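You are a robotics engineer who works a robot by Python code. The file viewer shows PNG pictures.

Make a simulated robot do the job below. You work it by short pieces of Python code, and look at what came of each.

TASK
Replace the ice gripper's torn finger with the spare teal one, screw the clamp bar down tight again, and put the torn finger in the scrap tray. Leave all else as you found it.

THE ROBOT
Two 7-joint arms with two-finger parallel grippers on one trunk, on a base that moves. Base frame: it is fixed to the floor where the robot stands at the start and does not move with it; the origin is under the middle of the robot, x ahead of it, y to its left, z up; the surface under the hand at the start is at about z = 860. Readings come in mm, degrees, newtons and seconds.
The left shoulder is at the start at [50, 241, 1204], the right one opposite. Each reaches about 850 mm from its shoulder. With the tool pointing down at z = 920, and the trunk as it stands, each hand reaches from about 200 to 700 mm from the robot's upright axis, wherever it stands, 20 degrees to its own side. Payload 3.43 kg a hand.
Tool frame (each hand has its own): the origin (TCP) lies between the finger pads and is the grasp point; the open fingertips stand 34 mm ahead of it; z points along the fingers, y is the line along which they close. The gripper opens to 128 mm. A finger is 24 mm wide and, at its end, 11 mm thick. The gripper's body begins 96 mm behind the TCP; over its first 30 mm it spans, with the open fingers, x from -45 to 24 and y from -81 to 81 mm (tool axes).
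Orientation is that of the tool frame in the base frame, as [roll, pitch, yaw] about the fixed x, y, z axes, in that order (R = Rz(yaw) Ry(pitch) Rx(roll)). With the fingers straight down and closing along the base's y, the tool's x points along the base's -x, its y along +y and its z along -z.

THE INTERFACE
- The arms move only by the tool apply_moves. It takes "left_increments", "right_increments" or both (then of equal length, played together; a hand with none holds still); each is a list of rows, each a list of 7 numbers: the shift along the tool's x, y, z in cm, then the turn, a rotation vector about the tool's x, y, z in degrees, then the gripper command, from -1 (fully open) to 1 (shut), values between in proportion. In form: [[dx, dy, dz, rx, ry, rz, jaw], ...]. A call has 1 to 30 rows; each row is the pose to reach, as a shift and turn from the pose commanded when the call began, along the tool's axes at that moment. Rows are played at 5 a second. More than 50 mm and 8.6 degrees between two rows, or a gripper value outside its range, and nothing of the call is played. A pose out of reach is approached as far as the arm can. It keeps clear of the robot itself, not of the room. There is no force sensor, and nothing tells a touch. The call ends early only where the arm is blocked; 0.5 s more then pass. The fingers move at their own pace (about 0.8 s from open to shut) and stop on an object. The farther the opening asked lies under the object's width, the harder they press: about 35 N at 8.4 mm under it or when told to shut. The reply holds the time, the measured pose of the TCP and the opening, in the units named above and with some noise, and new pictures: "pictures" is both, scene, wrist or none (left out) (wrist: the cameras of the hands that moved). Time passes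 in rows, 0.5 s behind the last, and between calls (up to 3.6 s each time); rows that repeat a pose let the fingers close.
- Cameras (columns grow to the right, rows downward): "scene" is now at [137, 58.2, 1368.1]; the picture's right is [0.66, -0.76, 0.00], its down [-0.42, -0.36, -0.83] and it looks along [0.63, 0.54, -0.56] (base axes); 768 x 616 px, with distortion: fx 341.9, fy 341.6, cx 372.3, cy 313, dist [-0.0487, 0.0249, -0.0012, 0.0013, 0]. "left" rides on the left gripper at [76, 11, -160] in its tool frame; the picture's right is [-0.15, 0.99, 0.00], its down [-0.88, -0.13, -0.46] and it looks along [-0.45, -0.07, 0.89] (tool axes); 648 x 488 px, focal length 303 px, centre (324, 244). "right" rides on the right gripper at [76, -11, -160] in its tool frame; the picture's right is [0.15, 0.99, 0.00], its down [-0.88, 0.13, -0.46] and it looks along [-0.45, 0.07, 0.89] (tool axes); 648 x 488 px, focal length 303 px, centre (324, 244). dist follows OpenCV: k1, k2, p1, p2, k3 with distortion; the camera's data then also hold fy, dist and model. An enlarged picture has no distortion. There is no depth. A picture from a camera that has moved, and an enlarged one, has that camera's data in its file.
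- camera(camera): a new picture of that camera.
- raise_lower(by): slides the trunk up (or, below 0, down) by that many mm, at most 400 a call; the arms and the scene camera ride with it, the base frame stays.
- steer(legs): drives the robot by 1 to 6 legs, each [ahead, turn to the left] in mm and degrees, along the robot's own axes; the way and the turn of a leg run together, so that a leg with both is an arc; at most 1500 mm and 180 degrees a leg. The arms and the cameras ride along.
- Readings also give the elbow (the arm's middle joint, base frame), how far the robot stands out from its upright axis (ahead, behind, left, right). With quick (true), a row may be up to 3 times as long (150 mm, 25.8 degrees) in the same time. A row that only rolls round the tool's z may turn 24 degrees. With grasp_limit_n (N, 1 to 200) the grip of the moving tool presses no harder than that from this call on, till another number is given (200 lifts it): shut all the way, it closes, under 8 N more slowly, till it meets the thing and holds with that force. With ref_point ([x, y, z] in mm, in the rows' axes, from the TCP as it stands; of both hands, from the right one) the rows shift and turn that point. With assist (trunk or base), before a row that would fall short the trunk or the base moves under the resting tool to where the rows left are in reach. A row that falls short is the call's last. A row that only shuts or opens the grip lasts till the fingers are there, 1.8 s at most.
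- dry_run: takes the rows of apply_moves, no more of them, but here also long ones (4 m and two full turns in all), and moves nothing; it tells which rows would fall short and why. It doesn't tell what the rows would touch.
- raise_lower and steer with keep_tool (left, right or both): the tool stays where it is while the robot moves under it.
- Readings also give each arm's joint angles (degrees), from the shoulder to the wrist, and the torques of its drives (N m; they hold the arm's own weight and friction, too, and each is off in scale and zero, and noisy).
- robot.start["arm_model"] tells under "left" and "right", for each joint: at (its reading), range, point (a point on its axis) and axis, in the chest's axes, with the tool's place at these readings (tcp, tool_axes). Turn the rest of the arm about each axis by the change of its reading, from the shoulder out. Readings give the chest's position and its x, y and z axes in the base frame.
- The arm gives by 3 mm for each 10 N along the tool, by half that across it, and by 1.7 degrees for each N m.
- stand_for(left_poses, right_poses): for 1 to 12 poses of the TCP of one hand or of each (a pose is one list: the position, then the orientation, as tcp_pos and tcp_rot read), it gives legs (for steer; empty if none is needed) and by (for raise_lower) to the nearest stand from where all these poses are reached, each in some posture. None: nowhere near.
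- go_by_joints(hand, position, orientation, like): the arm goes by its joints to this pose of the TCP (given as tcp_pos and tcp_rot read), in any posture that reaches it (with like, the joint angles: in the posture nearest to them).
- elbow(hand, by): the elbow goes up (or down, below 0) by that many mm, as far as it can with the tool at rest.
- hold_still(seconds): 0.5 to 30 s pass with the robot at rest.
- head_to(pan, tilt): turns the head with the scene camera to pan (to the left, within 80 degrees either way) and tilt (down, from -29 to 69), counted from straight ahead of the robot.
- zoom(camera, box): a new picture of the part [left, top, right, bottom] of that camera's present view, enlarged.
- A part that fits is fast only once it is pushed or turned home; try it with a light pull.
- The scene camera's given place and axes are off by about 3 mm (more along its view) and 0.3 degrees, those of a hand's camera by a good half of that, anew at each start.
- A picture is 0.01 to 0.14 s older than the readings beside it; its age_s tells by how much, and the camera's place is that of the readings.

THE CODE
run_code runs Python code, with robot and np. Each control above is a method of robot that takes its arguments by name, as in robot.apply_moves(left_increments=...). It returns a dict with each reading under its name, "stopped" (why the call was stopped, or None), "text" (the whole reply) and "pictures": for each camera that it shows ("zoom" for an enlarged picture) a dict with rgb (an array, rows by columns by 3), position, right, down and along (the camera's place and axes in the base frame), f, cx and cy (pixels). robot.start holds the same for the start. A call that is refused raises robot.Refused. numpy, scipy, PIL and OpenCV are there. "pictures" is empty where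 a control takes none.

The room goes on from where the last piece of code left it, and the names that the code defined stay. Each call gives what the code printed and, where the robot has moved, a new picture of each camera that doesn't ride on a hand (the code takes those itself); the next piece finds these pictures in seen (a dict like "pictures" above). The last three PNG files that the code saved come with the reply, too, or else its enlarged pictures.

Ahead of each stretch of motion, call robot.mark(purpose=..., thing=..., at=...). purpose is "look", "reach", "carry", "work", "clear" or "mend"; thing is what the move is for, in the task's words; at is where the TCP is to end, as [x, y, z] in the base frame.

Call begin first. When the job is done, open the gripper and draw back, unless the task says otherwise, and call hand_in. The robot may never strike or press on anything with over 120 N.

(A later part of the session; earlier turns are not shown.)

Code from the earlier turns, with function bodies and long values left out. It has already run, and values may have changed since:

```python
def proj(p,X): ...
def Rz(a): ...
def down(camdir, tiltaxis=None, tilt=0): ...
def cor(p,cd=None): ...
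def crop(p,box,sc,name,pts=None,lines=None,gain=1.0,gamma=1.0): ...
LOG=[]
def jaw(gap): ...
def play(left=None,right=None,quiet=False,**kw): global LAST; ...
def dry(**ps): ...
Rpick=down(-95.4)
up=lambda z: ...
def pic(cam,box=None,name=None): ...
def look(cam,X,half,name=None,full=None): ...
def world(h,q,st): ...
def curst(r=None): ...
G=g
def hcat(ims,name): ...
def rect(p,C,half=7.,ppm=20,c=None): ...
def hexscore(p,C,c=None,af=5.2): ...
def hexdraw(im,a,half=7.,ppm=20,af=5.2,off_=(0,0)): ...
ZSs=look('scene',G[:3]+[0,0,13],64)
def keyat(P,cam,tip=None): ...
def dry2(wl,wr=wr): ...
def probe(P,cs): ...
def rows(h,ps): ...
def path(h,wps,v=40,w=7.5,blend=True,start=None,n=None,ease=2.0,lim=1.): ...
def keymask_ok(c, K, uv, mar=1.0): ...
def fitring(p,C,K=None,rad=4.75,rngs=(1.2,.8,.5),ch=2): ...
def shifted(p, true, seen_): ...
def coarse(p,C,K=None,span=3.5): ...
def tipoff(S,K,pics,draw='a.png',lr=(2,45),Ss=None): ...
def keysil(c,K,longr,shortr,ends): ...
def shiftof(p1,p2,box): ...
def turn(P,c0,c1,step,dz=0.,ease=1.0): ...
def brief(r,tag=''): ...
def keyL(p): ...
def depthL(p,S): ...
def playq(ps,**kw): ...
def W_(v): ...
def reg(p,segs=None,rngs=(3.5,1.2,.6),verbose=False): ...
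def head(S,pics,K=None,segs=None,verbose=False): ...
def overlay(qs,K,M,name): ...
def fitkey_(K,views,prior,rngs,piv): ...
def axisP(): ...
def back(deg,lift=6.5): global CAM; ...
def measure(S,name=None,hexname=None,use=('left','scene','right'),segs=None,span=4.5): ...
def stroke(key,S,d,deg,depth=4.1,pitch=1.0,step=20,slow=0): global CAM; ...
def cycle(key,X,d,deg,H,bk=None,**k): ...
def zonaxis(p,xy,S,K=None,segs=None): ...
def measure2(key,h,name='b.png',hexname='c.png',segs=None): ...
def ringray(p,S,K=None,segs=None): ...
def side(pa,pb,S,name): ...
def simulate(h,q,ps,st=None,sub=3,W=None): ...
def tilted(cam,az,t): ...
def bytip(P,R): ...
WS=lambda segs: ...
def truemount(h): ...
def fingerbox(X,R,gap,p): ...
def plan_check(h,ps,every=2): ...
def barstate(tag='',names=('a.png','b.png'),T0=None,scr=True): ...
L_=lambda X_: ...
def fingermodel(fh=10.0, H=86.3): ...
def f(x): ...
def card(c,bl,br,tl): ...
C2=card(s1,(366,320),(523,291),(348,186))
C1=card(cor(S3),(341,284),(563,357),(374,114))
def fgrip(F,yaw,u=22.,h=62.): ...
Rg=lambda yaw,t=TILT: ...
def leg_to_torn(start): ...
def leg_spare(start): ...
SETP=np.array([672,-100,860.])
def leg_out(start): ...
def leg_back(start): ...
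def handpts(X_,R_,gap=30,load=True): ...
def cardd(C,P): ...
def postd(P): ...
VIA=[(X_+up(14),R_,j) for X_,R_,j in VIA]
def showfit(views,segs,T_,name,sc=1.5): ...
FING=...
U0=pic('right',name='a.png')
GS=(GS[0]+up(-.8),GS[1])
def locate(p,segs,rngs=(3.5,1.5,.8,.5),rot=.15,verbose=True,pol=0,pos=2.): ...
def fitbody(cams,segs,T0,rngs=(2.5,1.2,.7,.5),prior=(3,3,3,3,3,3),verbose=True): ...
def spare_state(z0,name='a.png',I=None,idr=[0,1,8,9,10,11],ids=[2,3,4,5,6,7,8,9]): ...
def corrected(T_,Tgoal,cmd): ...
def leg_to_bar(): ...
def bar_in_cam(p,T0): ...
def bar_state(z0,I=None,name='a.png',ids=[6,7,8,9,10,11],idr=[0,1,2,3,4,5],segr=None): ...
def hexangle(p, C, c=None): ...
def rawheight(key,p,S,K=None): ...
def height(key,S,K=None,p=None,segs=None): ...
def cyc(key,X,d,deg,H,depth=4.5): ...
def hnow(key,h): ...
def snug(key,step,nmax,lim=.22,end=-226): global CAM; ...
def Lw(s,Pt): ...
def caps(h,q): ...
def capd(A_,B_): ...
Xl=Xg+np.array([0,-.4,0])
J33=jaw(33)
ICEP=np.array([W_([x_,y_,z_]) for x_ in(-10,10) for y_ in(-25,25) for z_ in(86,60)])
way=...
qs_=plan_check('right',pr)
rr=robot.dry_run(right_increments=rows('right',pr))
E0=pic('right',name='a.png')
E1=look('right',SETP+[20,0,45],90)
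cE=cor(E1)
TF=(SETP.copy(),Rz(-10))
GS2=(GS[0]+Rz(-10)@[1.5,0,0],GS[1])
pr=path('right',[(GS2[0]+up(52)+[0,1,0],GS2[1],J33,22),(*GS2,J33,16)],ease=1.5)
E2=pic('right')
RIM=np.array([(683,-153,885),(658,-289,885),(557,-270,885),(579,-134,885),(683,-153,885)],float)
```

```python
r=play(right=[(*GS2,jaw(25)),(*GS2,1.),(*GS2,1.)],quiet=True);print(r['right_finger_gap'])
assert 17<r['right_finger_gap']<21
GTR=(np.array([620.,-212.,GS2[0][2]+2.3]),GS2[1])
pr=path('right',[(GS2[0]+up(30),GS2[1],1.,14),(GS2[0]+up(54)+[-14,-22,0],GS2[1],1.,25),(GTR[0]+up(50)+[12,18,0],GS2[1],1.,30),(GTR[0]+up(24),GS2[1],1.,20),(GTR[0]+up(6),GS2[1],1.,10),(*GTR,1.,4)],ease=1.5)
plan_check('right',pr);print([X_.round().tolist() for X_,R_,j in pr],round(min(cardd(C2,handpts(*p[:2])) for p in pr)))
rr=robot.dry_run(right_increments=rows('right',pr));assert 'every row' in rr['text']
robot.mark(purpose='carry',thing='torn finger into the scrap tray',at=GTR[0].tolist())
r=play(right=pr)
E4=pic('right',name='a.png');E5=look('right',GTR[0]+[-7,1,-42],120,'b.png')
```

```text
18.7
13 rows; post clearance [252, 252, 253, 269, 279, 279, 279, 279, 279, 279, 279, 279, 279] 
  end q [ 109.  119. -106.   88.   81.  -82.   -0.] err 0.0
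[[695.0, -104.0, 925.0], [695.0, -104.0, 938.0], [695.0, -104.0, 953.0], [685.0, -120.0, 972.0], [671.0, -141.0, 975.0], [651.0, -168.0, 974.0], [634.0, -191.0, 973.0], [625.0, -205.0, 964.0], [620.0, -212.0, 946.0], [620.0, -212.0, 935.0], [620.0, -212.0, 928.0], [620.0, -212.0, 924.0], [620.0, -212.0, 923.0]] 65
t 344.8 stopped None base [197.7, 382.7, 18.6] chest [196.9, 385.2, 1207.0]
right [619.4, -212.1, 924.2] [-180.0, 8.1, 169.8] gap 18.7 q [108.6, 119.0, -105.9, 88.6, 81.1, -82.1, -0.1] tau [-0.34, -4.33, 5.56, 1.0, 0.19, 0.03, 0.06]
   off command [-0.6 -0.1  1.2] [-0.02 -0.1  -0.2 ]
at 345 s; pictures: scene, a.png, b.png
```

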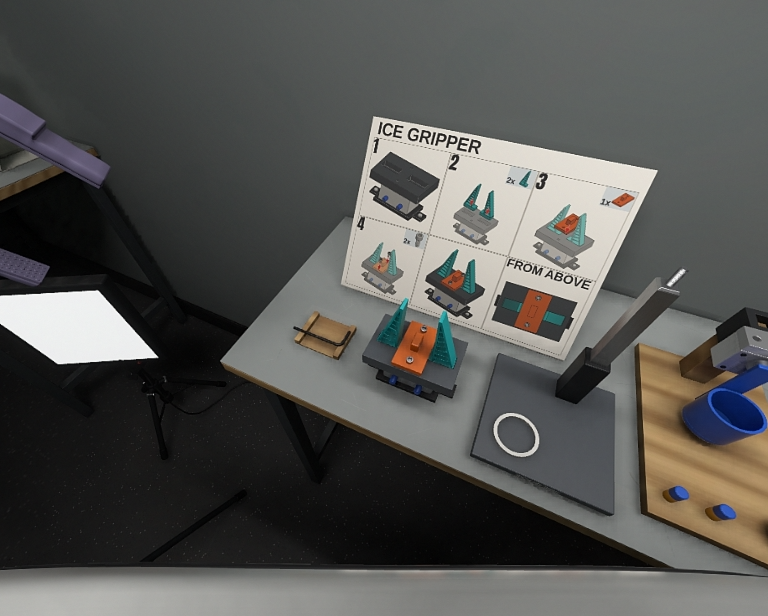

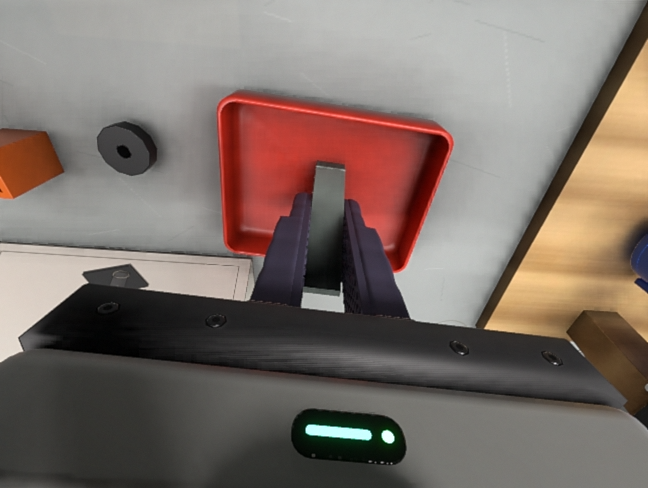

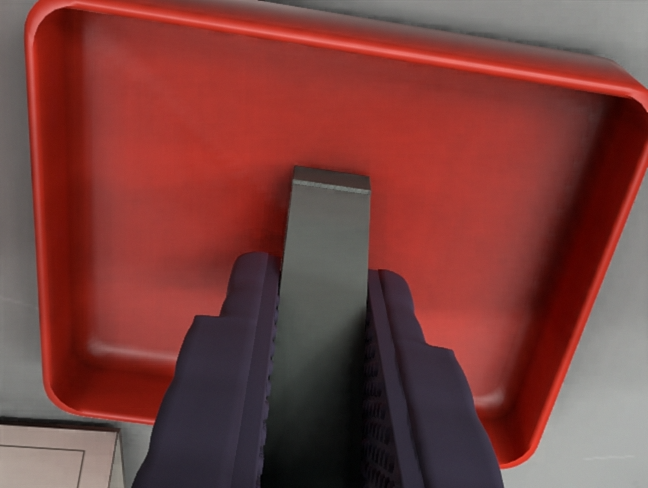

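```python
END=(GTR[0]+[-35,6,150],GTR[1])
robot.mark(purpose='clear',thing='torn finger in the scrap tray',at=END[0].tolist())
r=play(right=[(GTR[0]+up(-.7),GTR[1],1.),(GTR[0]+up(-.7),GTR[1],jaw(42))],quiet=True);print(r['right_finger_gap'])
E6=look('right',GTR[0]+[-7,1,-42],120,'a.png')
assert r['right_finger_gap']>35
pr=path('right',[(GTR[0]+up(45),GTR[1],jaw(44),22),(GTR[0]+up(95)+[-5,1,0],GTR[1],jaw(90),32),(*END,-1.,35)],ease=1.5)
plan_check('right',pr);print(round(min(cardd(C2,handpts(*p[:2],gap=128,load=False)) for p in pr)))
rr=robot.dry_run(right_increments=rows('right',pr));assert 'every row' in rr['text']
r=play(right=pr)
E7=pic('right',name='b.png')
Z=look('scene',G[:3]+[0,0,25],64,'c.png')
print('screw heights',hnow('N',0),hnow('F',0))
```

```text
41.8
7 rows; post clearance [279, 279, 279, 279, 279, 279, 279] 
  end q [ 107.  119.  -78.   93.   82. -109.   -0.] err 0.0
86
t 347.7 stopped None base [197.7, 382.7, 18.6] chest [196.9, 383.3, 1210.0]
right [586.0, -206.9, 1072.8] [179.8, 8.2, 169.8] gap 128.2 q [100.6, 120.0, -76.2, 92.8, 85.5, -104.9, 0.4] tau [0.13, -3.23, 5.94, 0.69, 0.04, 0.05, 0.04]
   off command [ 1.  -0.9 -0.2] [ 0.16 -0.23 -0.17]
screw heights [-0.16  0.03] [-0.25  0.01]
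at 348 s; pictures: scene, a.png, b.png, c.png
```

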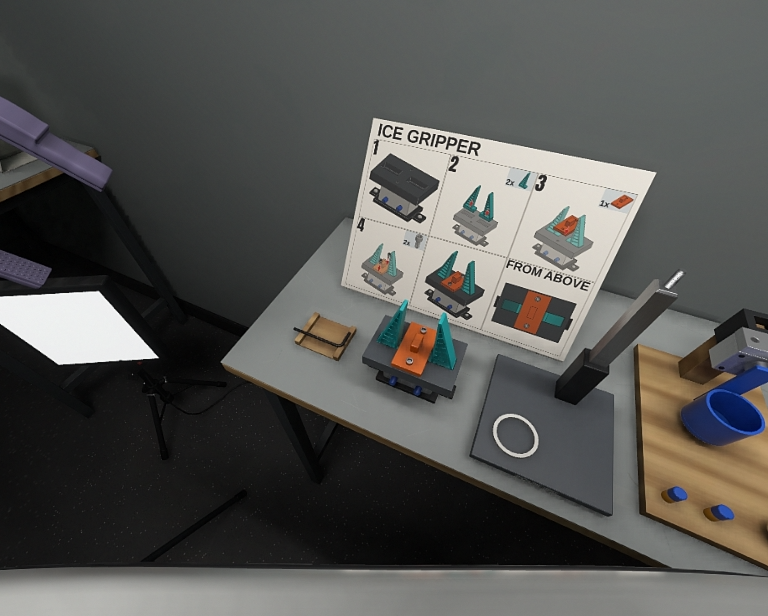

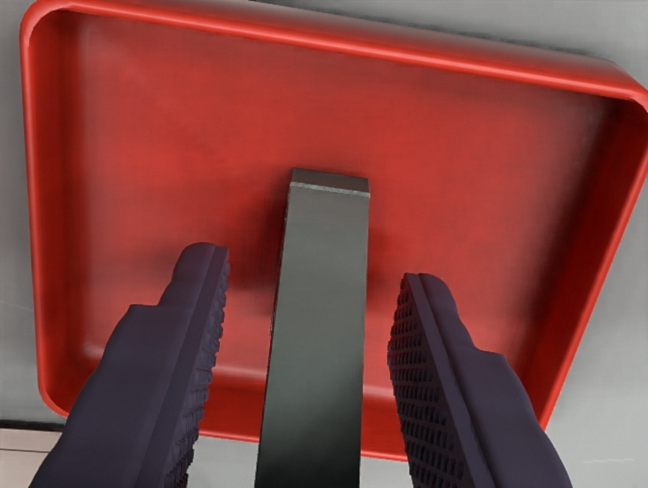

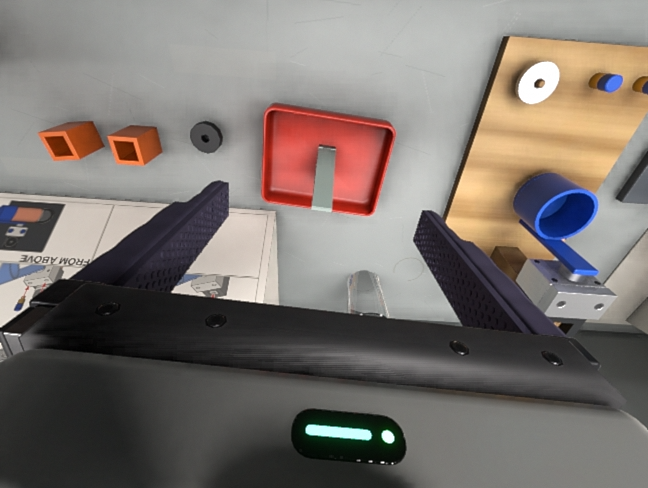

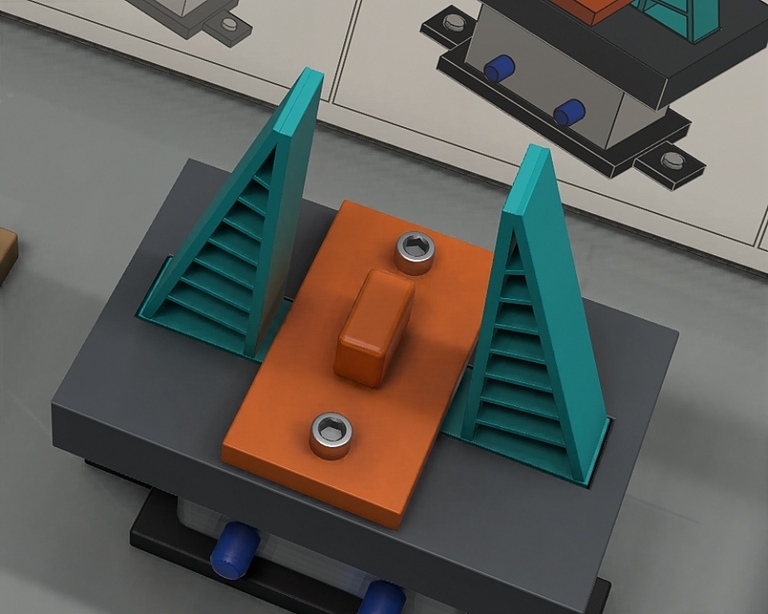

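```python
S0=robot.start['pictures']['scene'] if 'pictures' in robot.start else None
print(list(robot.start['pictures']))
hcat([crop(ZSs,(0,0,768,614),.9,None),crop(Z,(0,0,768,614),.9,None)],'a.png')
cands=[(k_,v_) for k_,v_ in globals().items() if isinstance(v_,dict) and 'rgb' in v_ and 'position' in v_ and v_.get('f',1e9)<400]
print([(k_,np.round(v_['position']).tolist()) for k_,v_ in cands])
hcat([crop(U0,(0,0,648,488),1,None),crop(E7,(0,0,648,488),1,None)],'b.png')
crop(S0,(0,0,768,616),1.4,'c.png');
```

```text
['scene', 'right', 'left']
[('S1', [148.0, -36.0, 1362.0]), ('S0', [137.0, 58.0, 1368.0]), ('L0', [133.0, 321.0, 1347.0]), ('R0', [366.0, -8.0, 1324.0]), ('S2', [98.0, 86.0, 1374.0]), ('S3', [336.0, 432.0, 1344.0]), ('R3', [545.0, 496.0, 1323.0]), ('Lf', [565.0, 763.0, 1242.0]), ('s1', [146.0, -34.0, 1361.0]), ('E2', [597.0, -96.0, 1068.0]), ('E4', [522.0, -206.0, 1072.0]), ('U0', [596.0, -97.0, 1070.0]), ('V0', [635.0, -228.0, 1072.0]), ('pL', [567.0, 766.0, 1239.0]), ('E0', [603.0, -86.0, 1160.0]), ('E7', [487.0, -202.0, 1220.0])]
at 348 s; pictures: a.png, b.png, c.png
```

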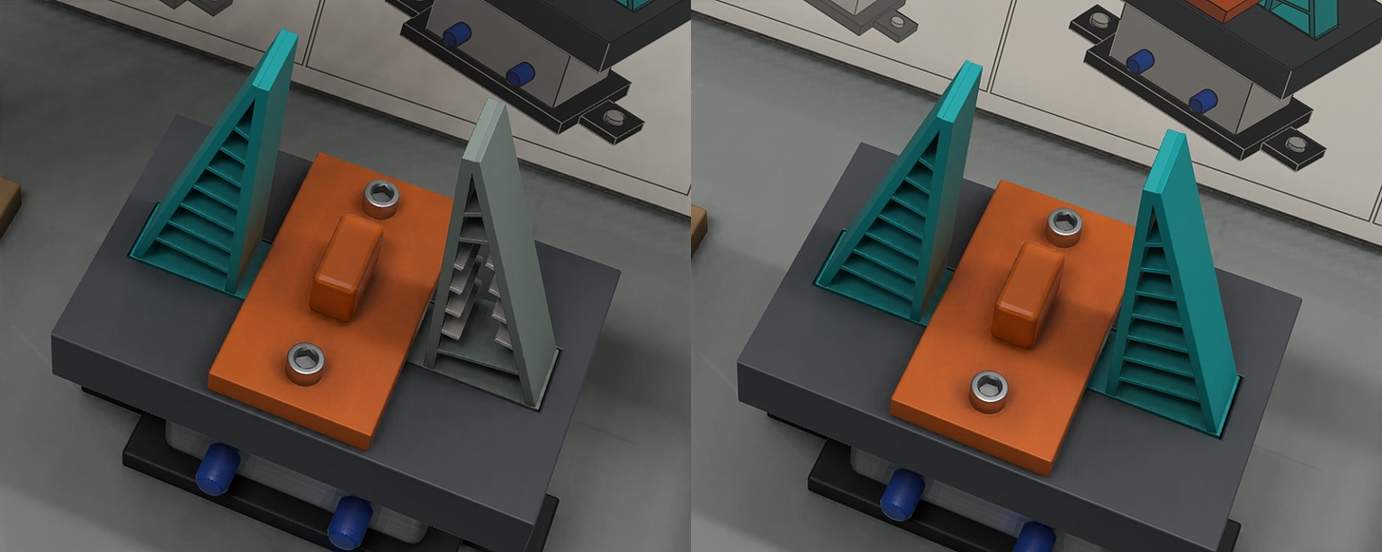

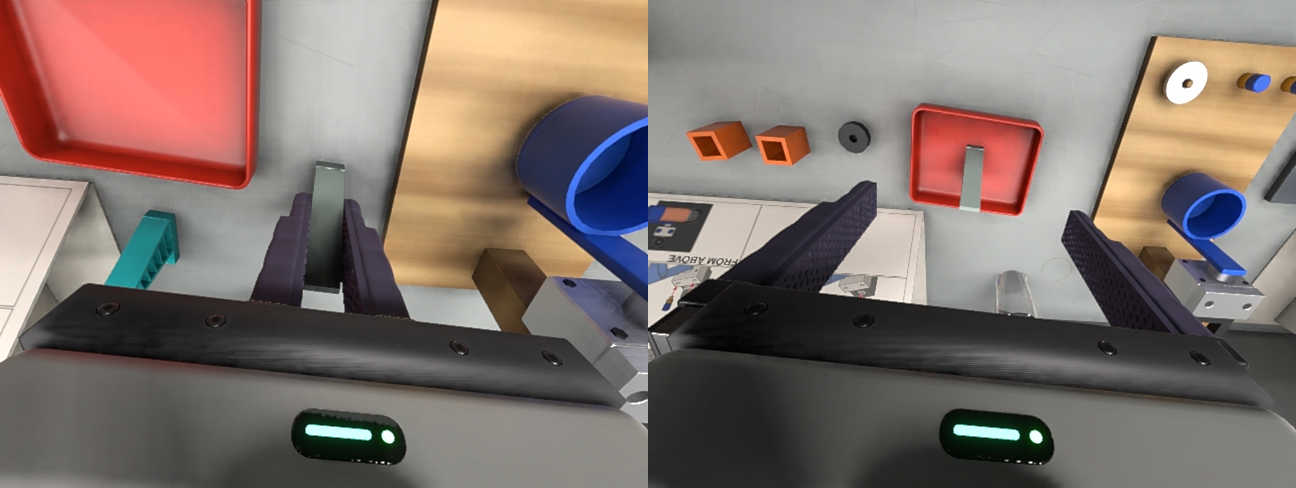

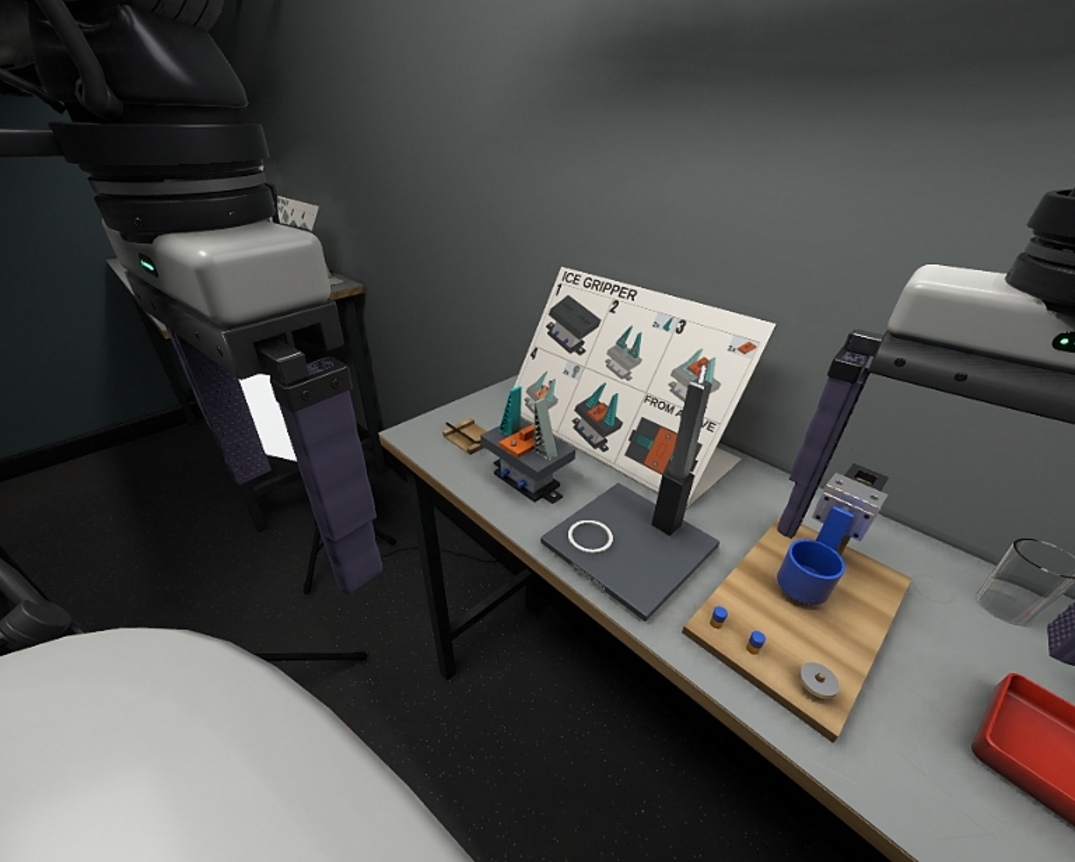

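```python
th=np.linspace(0,2*np.pi,40);cir=lambda z,r_:np.c_[818+r_*np.cos(th),-155+r_*np.sin(th),np.full(40,z)]
Eg=look('right',[818,-155,890],70)
hcat([crop(S0,(660,360,768,470),5,None,lines=[proj(cor(dict(S0,cam='scene')),cir(860,32))]),crop(Eg,(0,0,648,488),1.1,None,lines=[proj(cor(Eg),cir(860,32))])],'a.png')
```

```text
at 348 s; pictures: a.png
```

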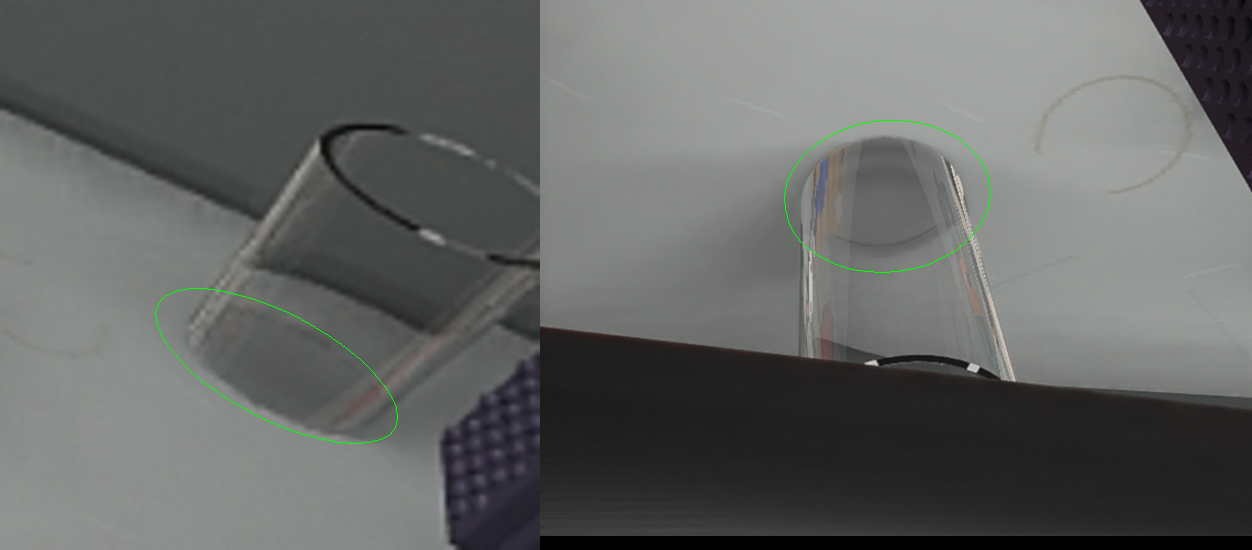

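Request:
hand_in()

```text
Handed in.
```

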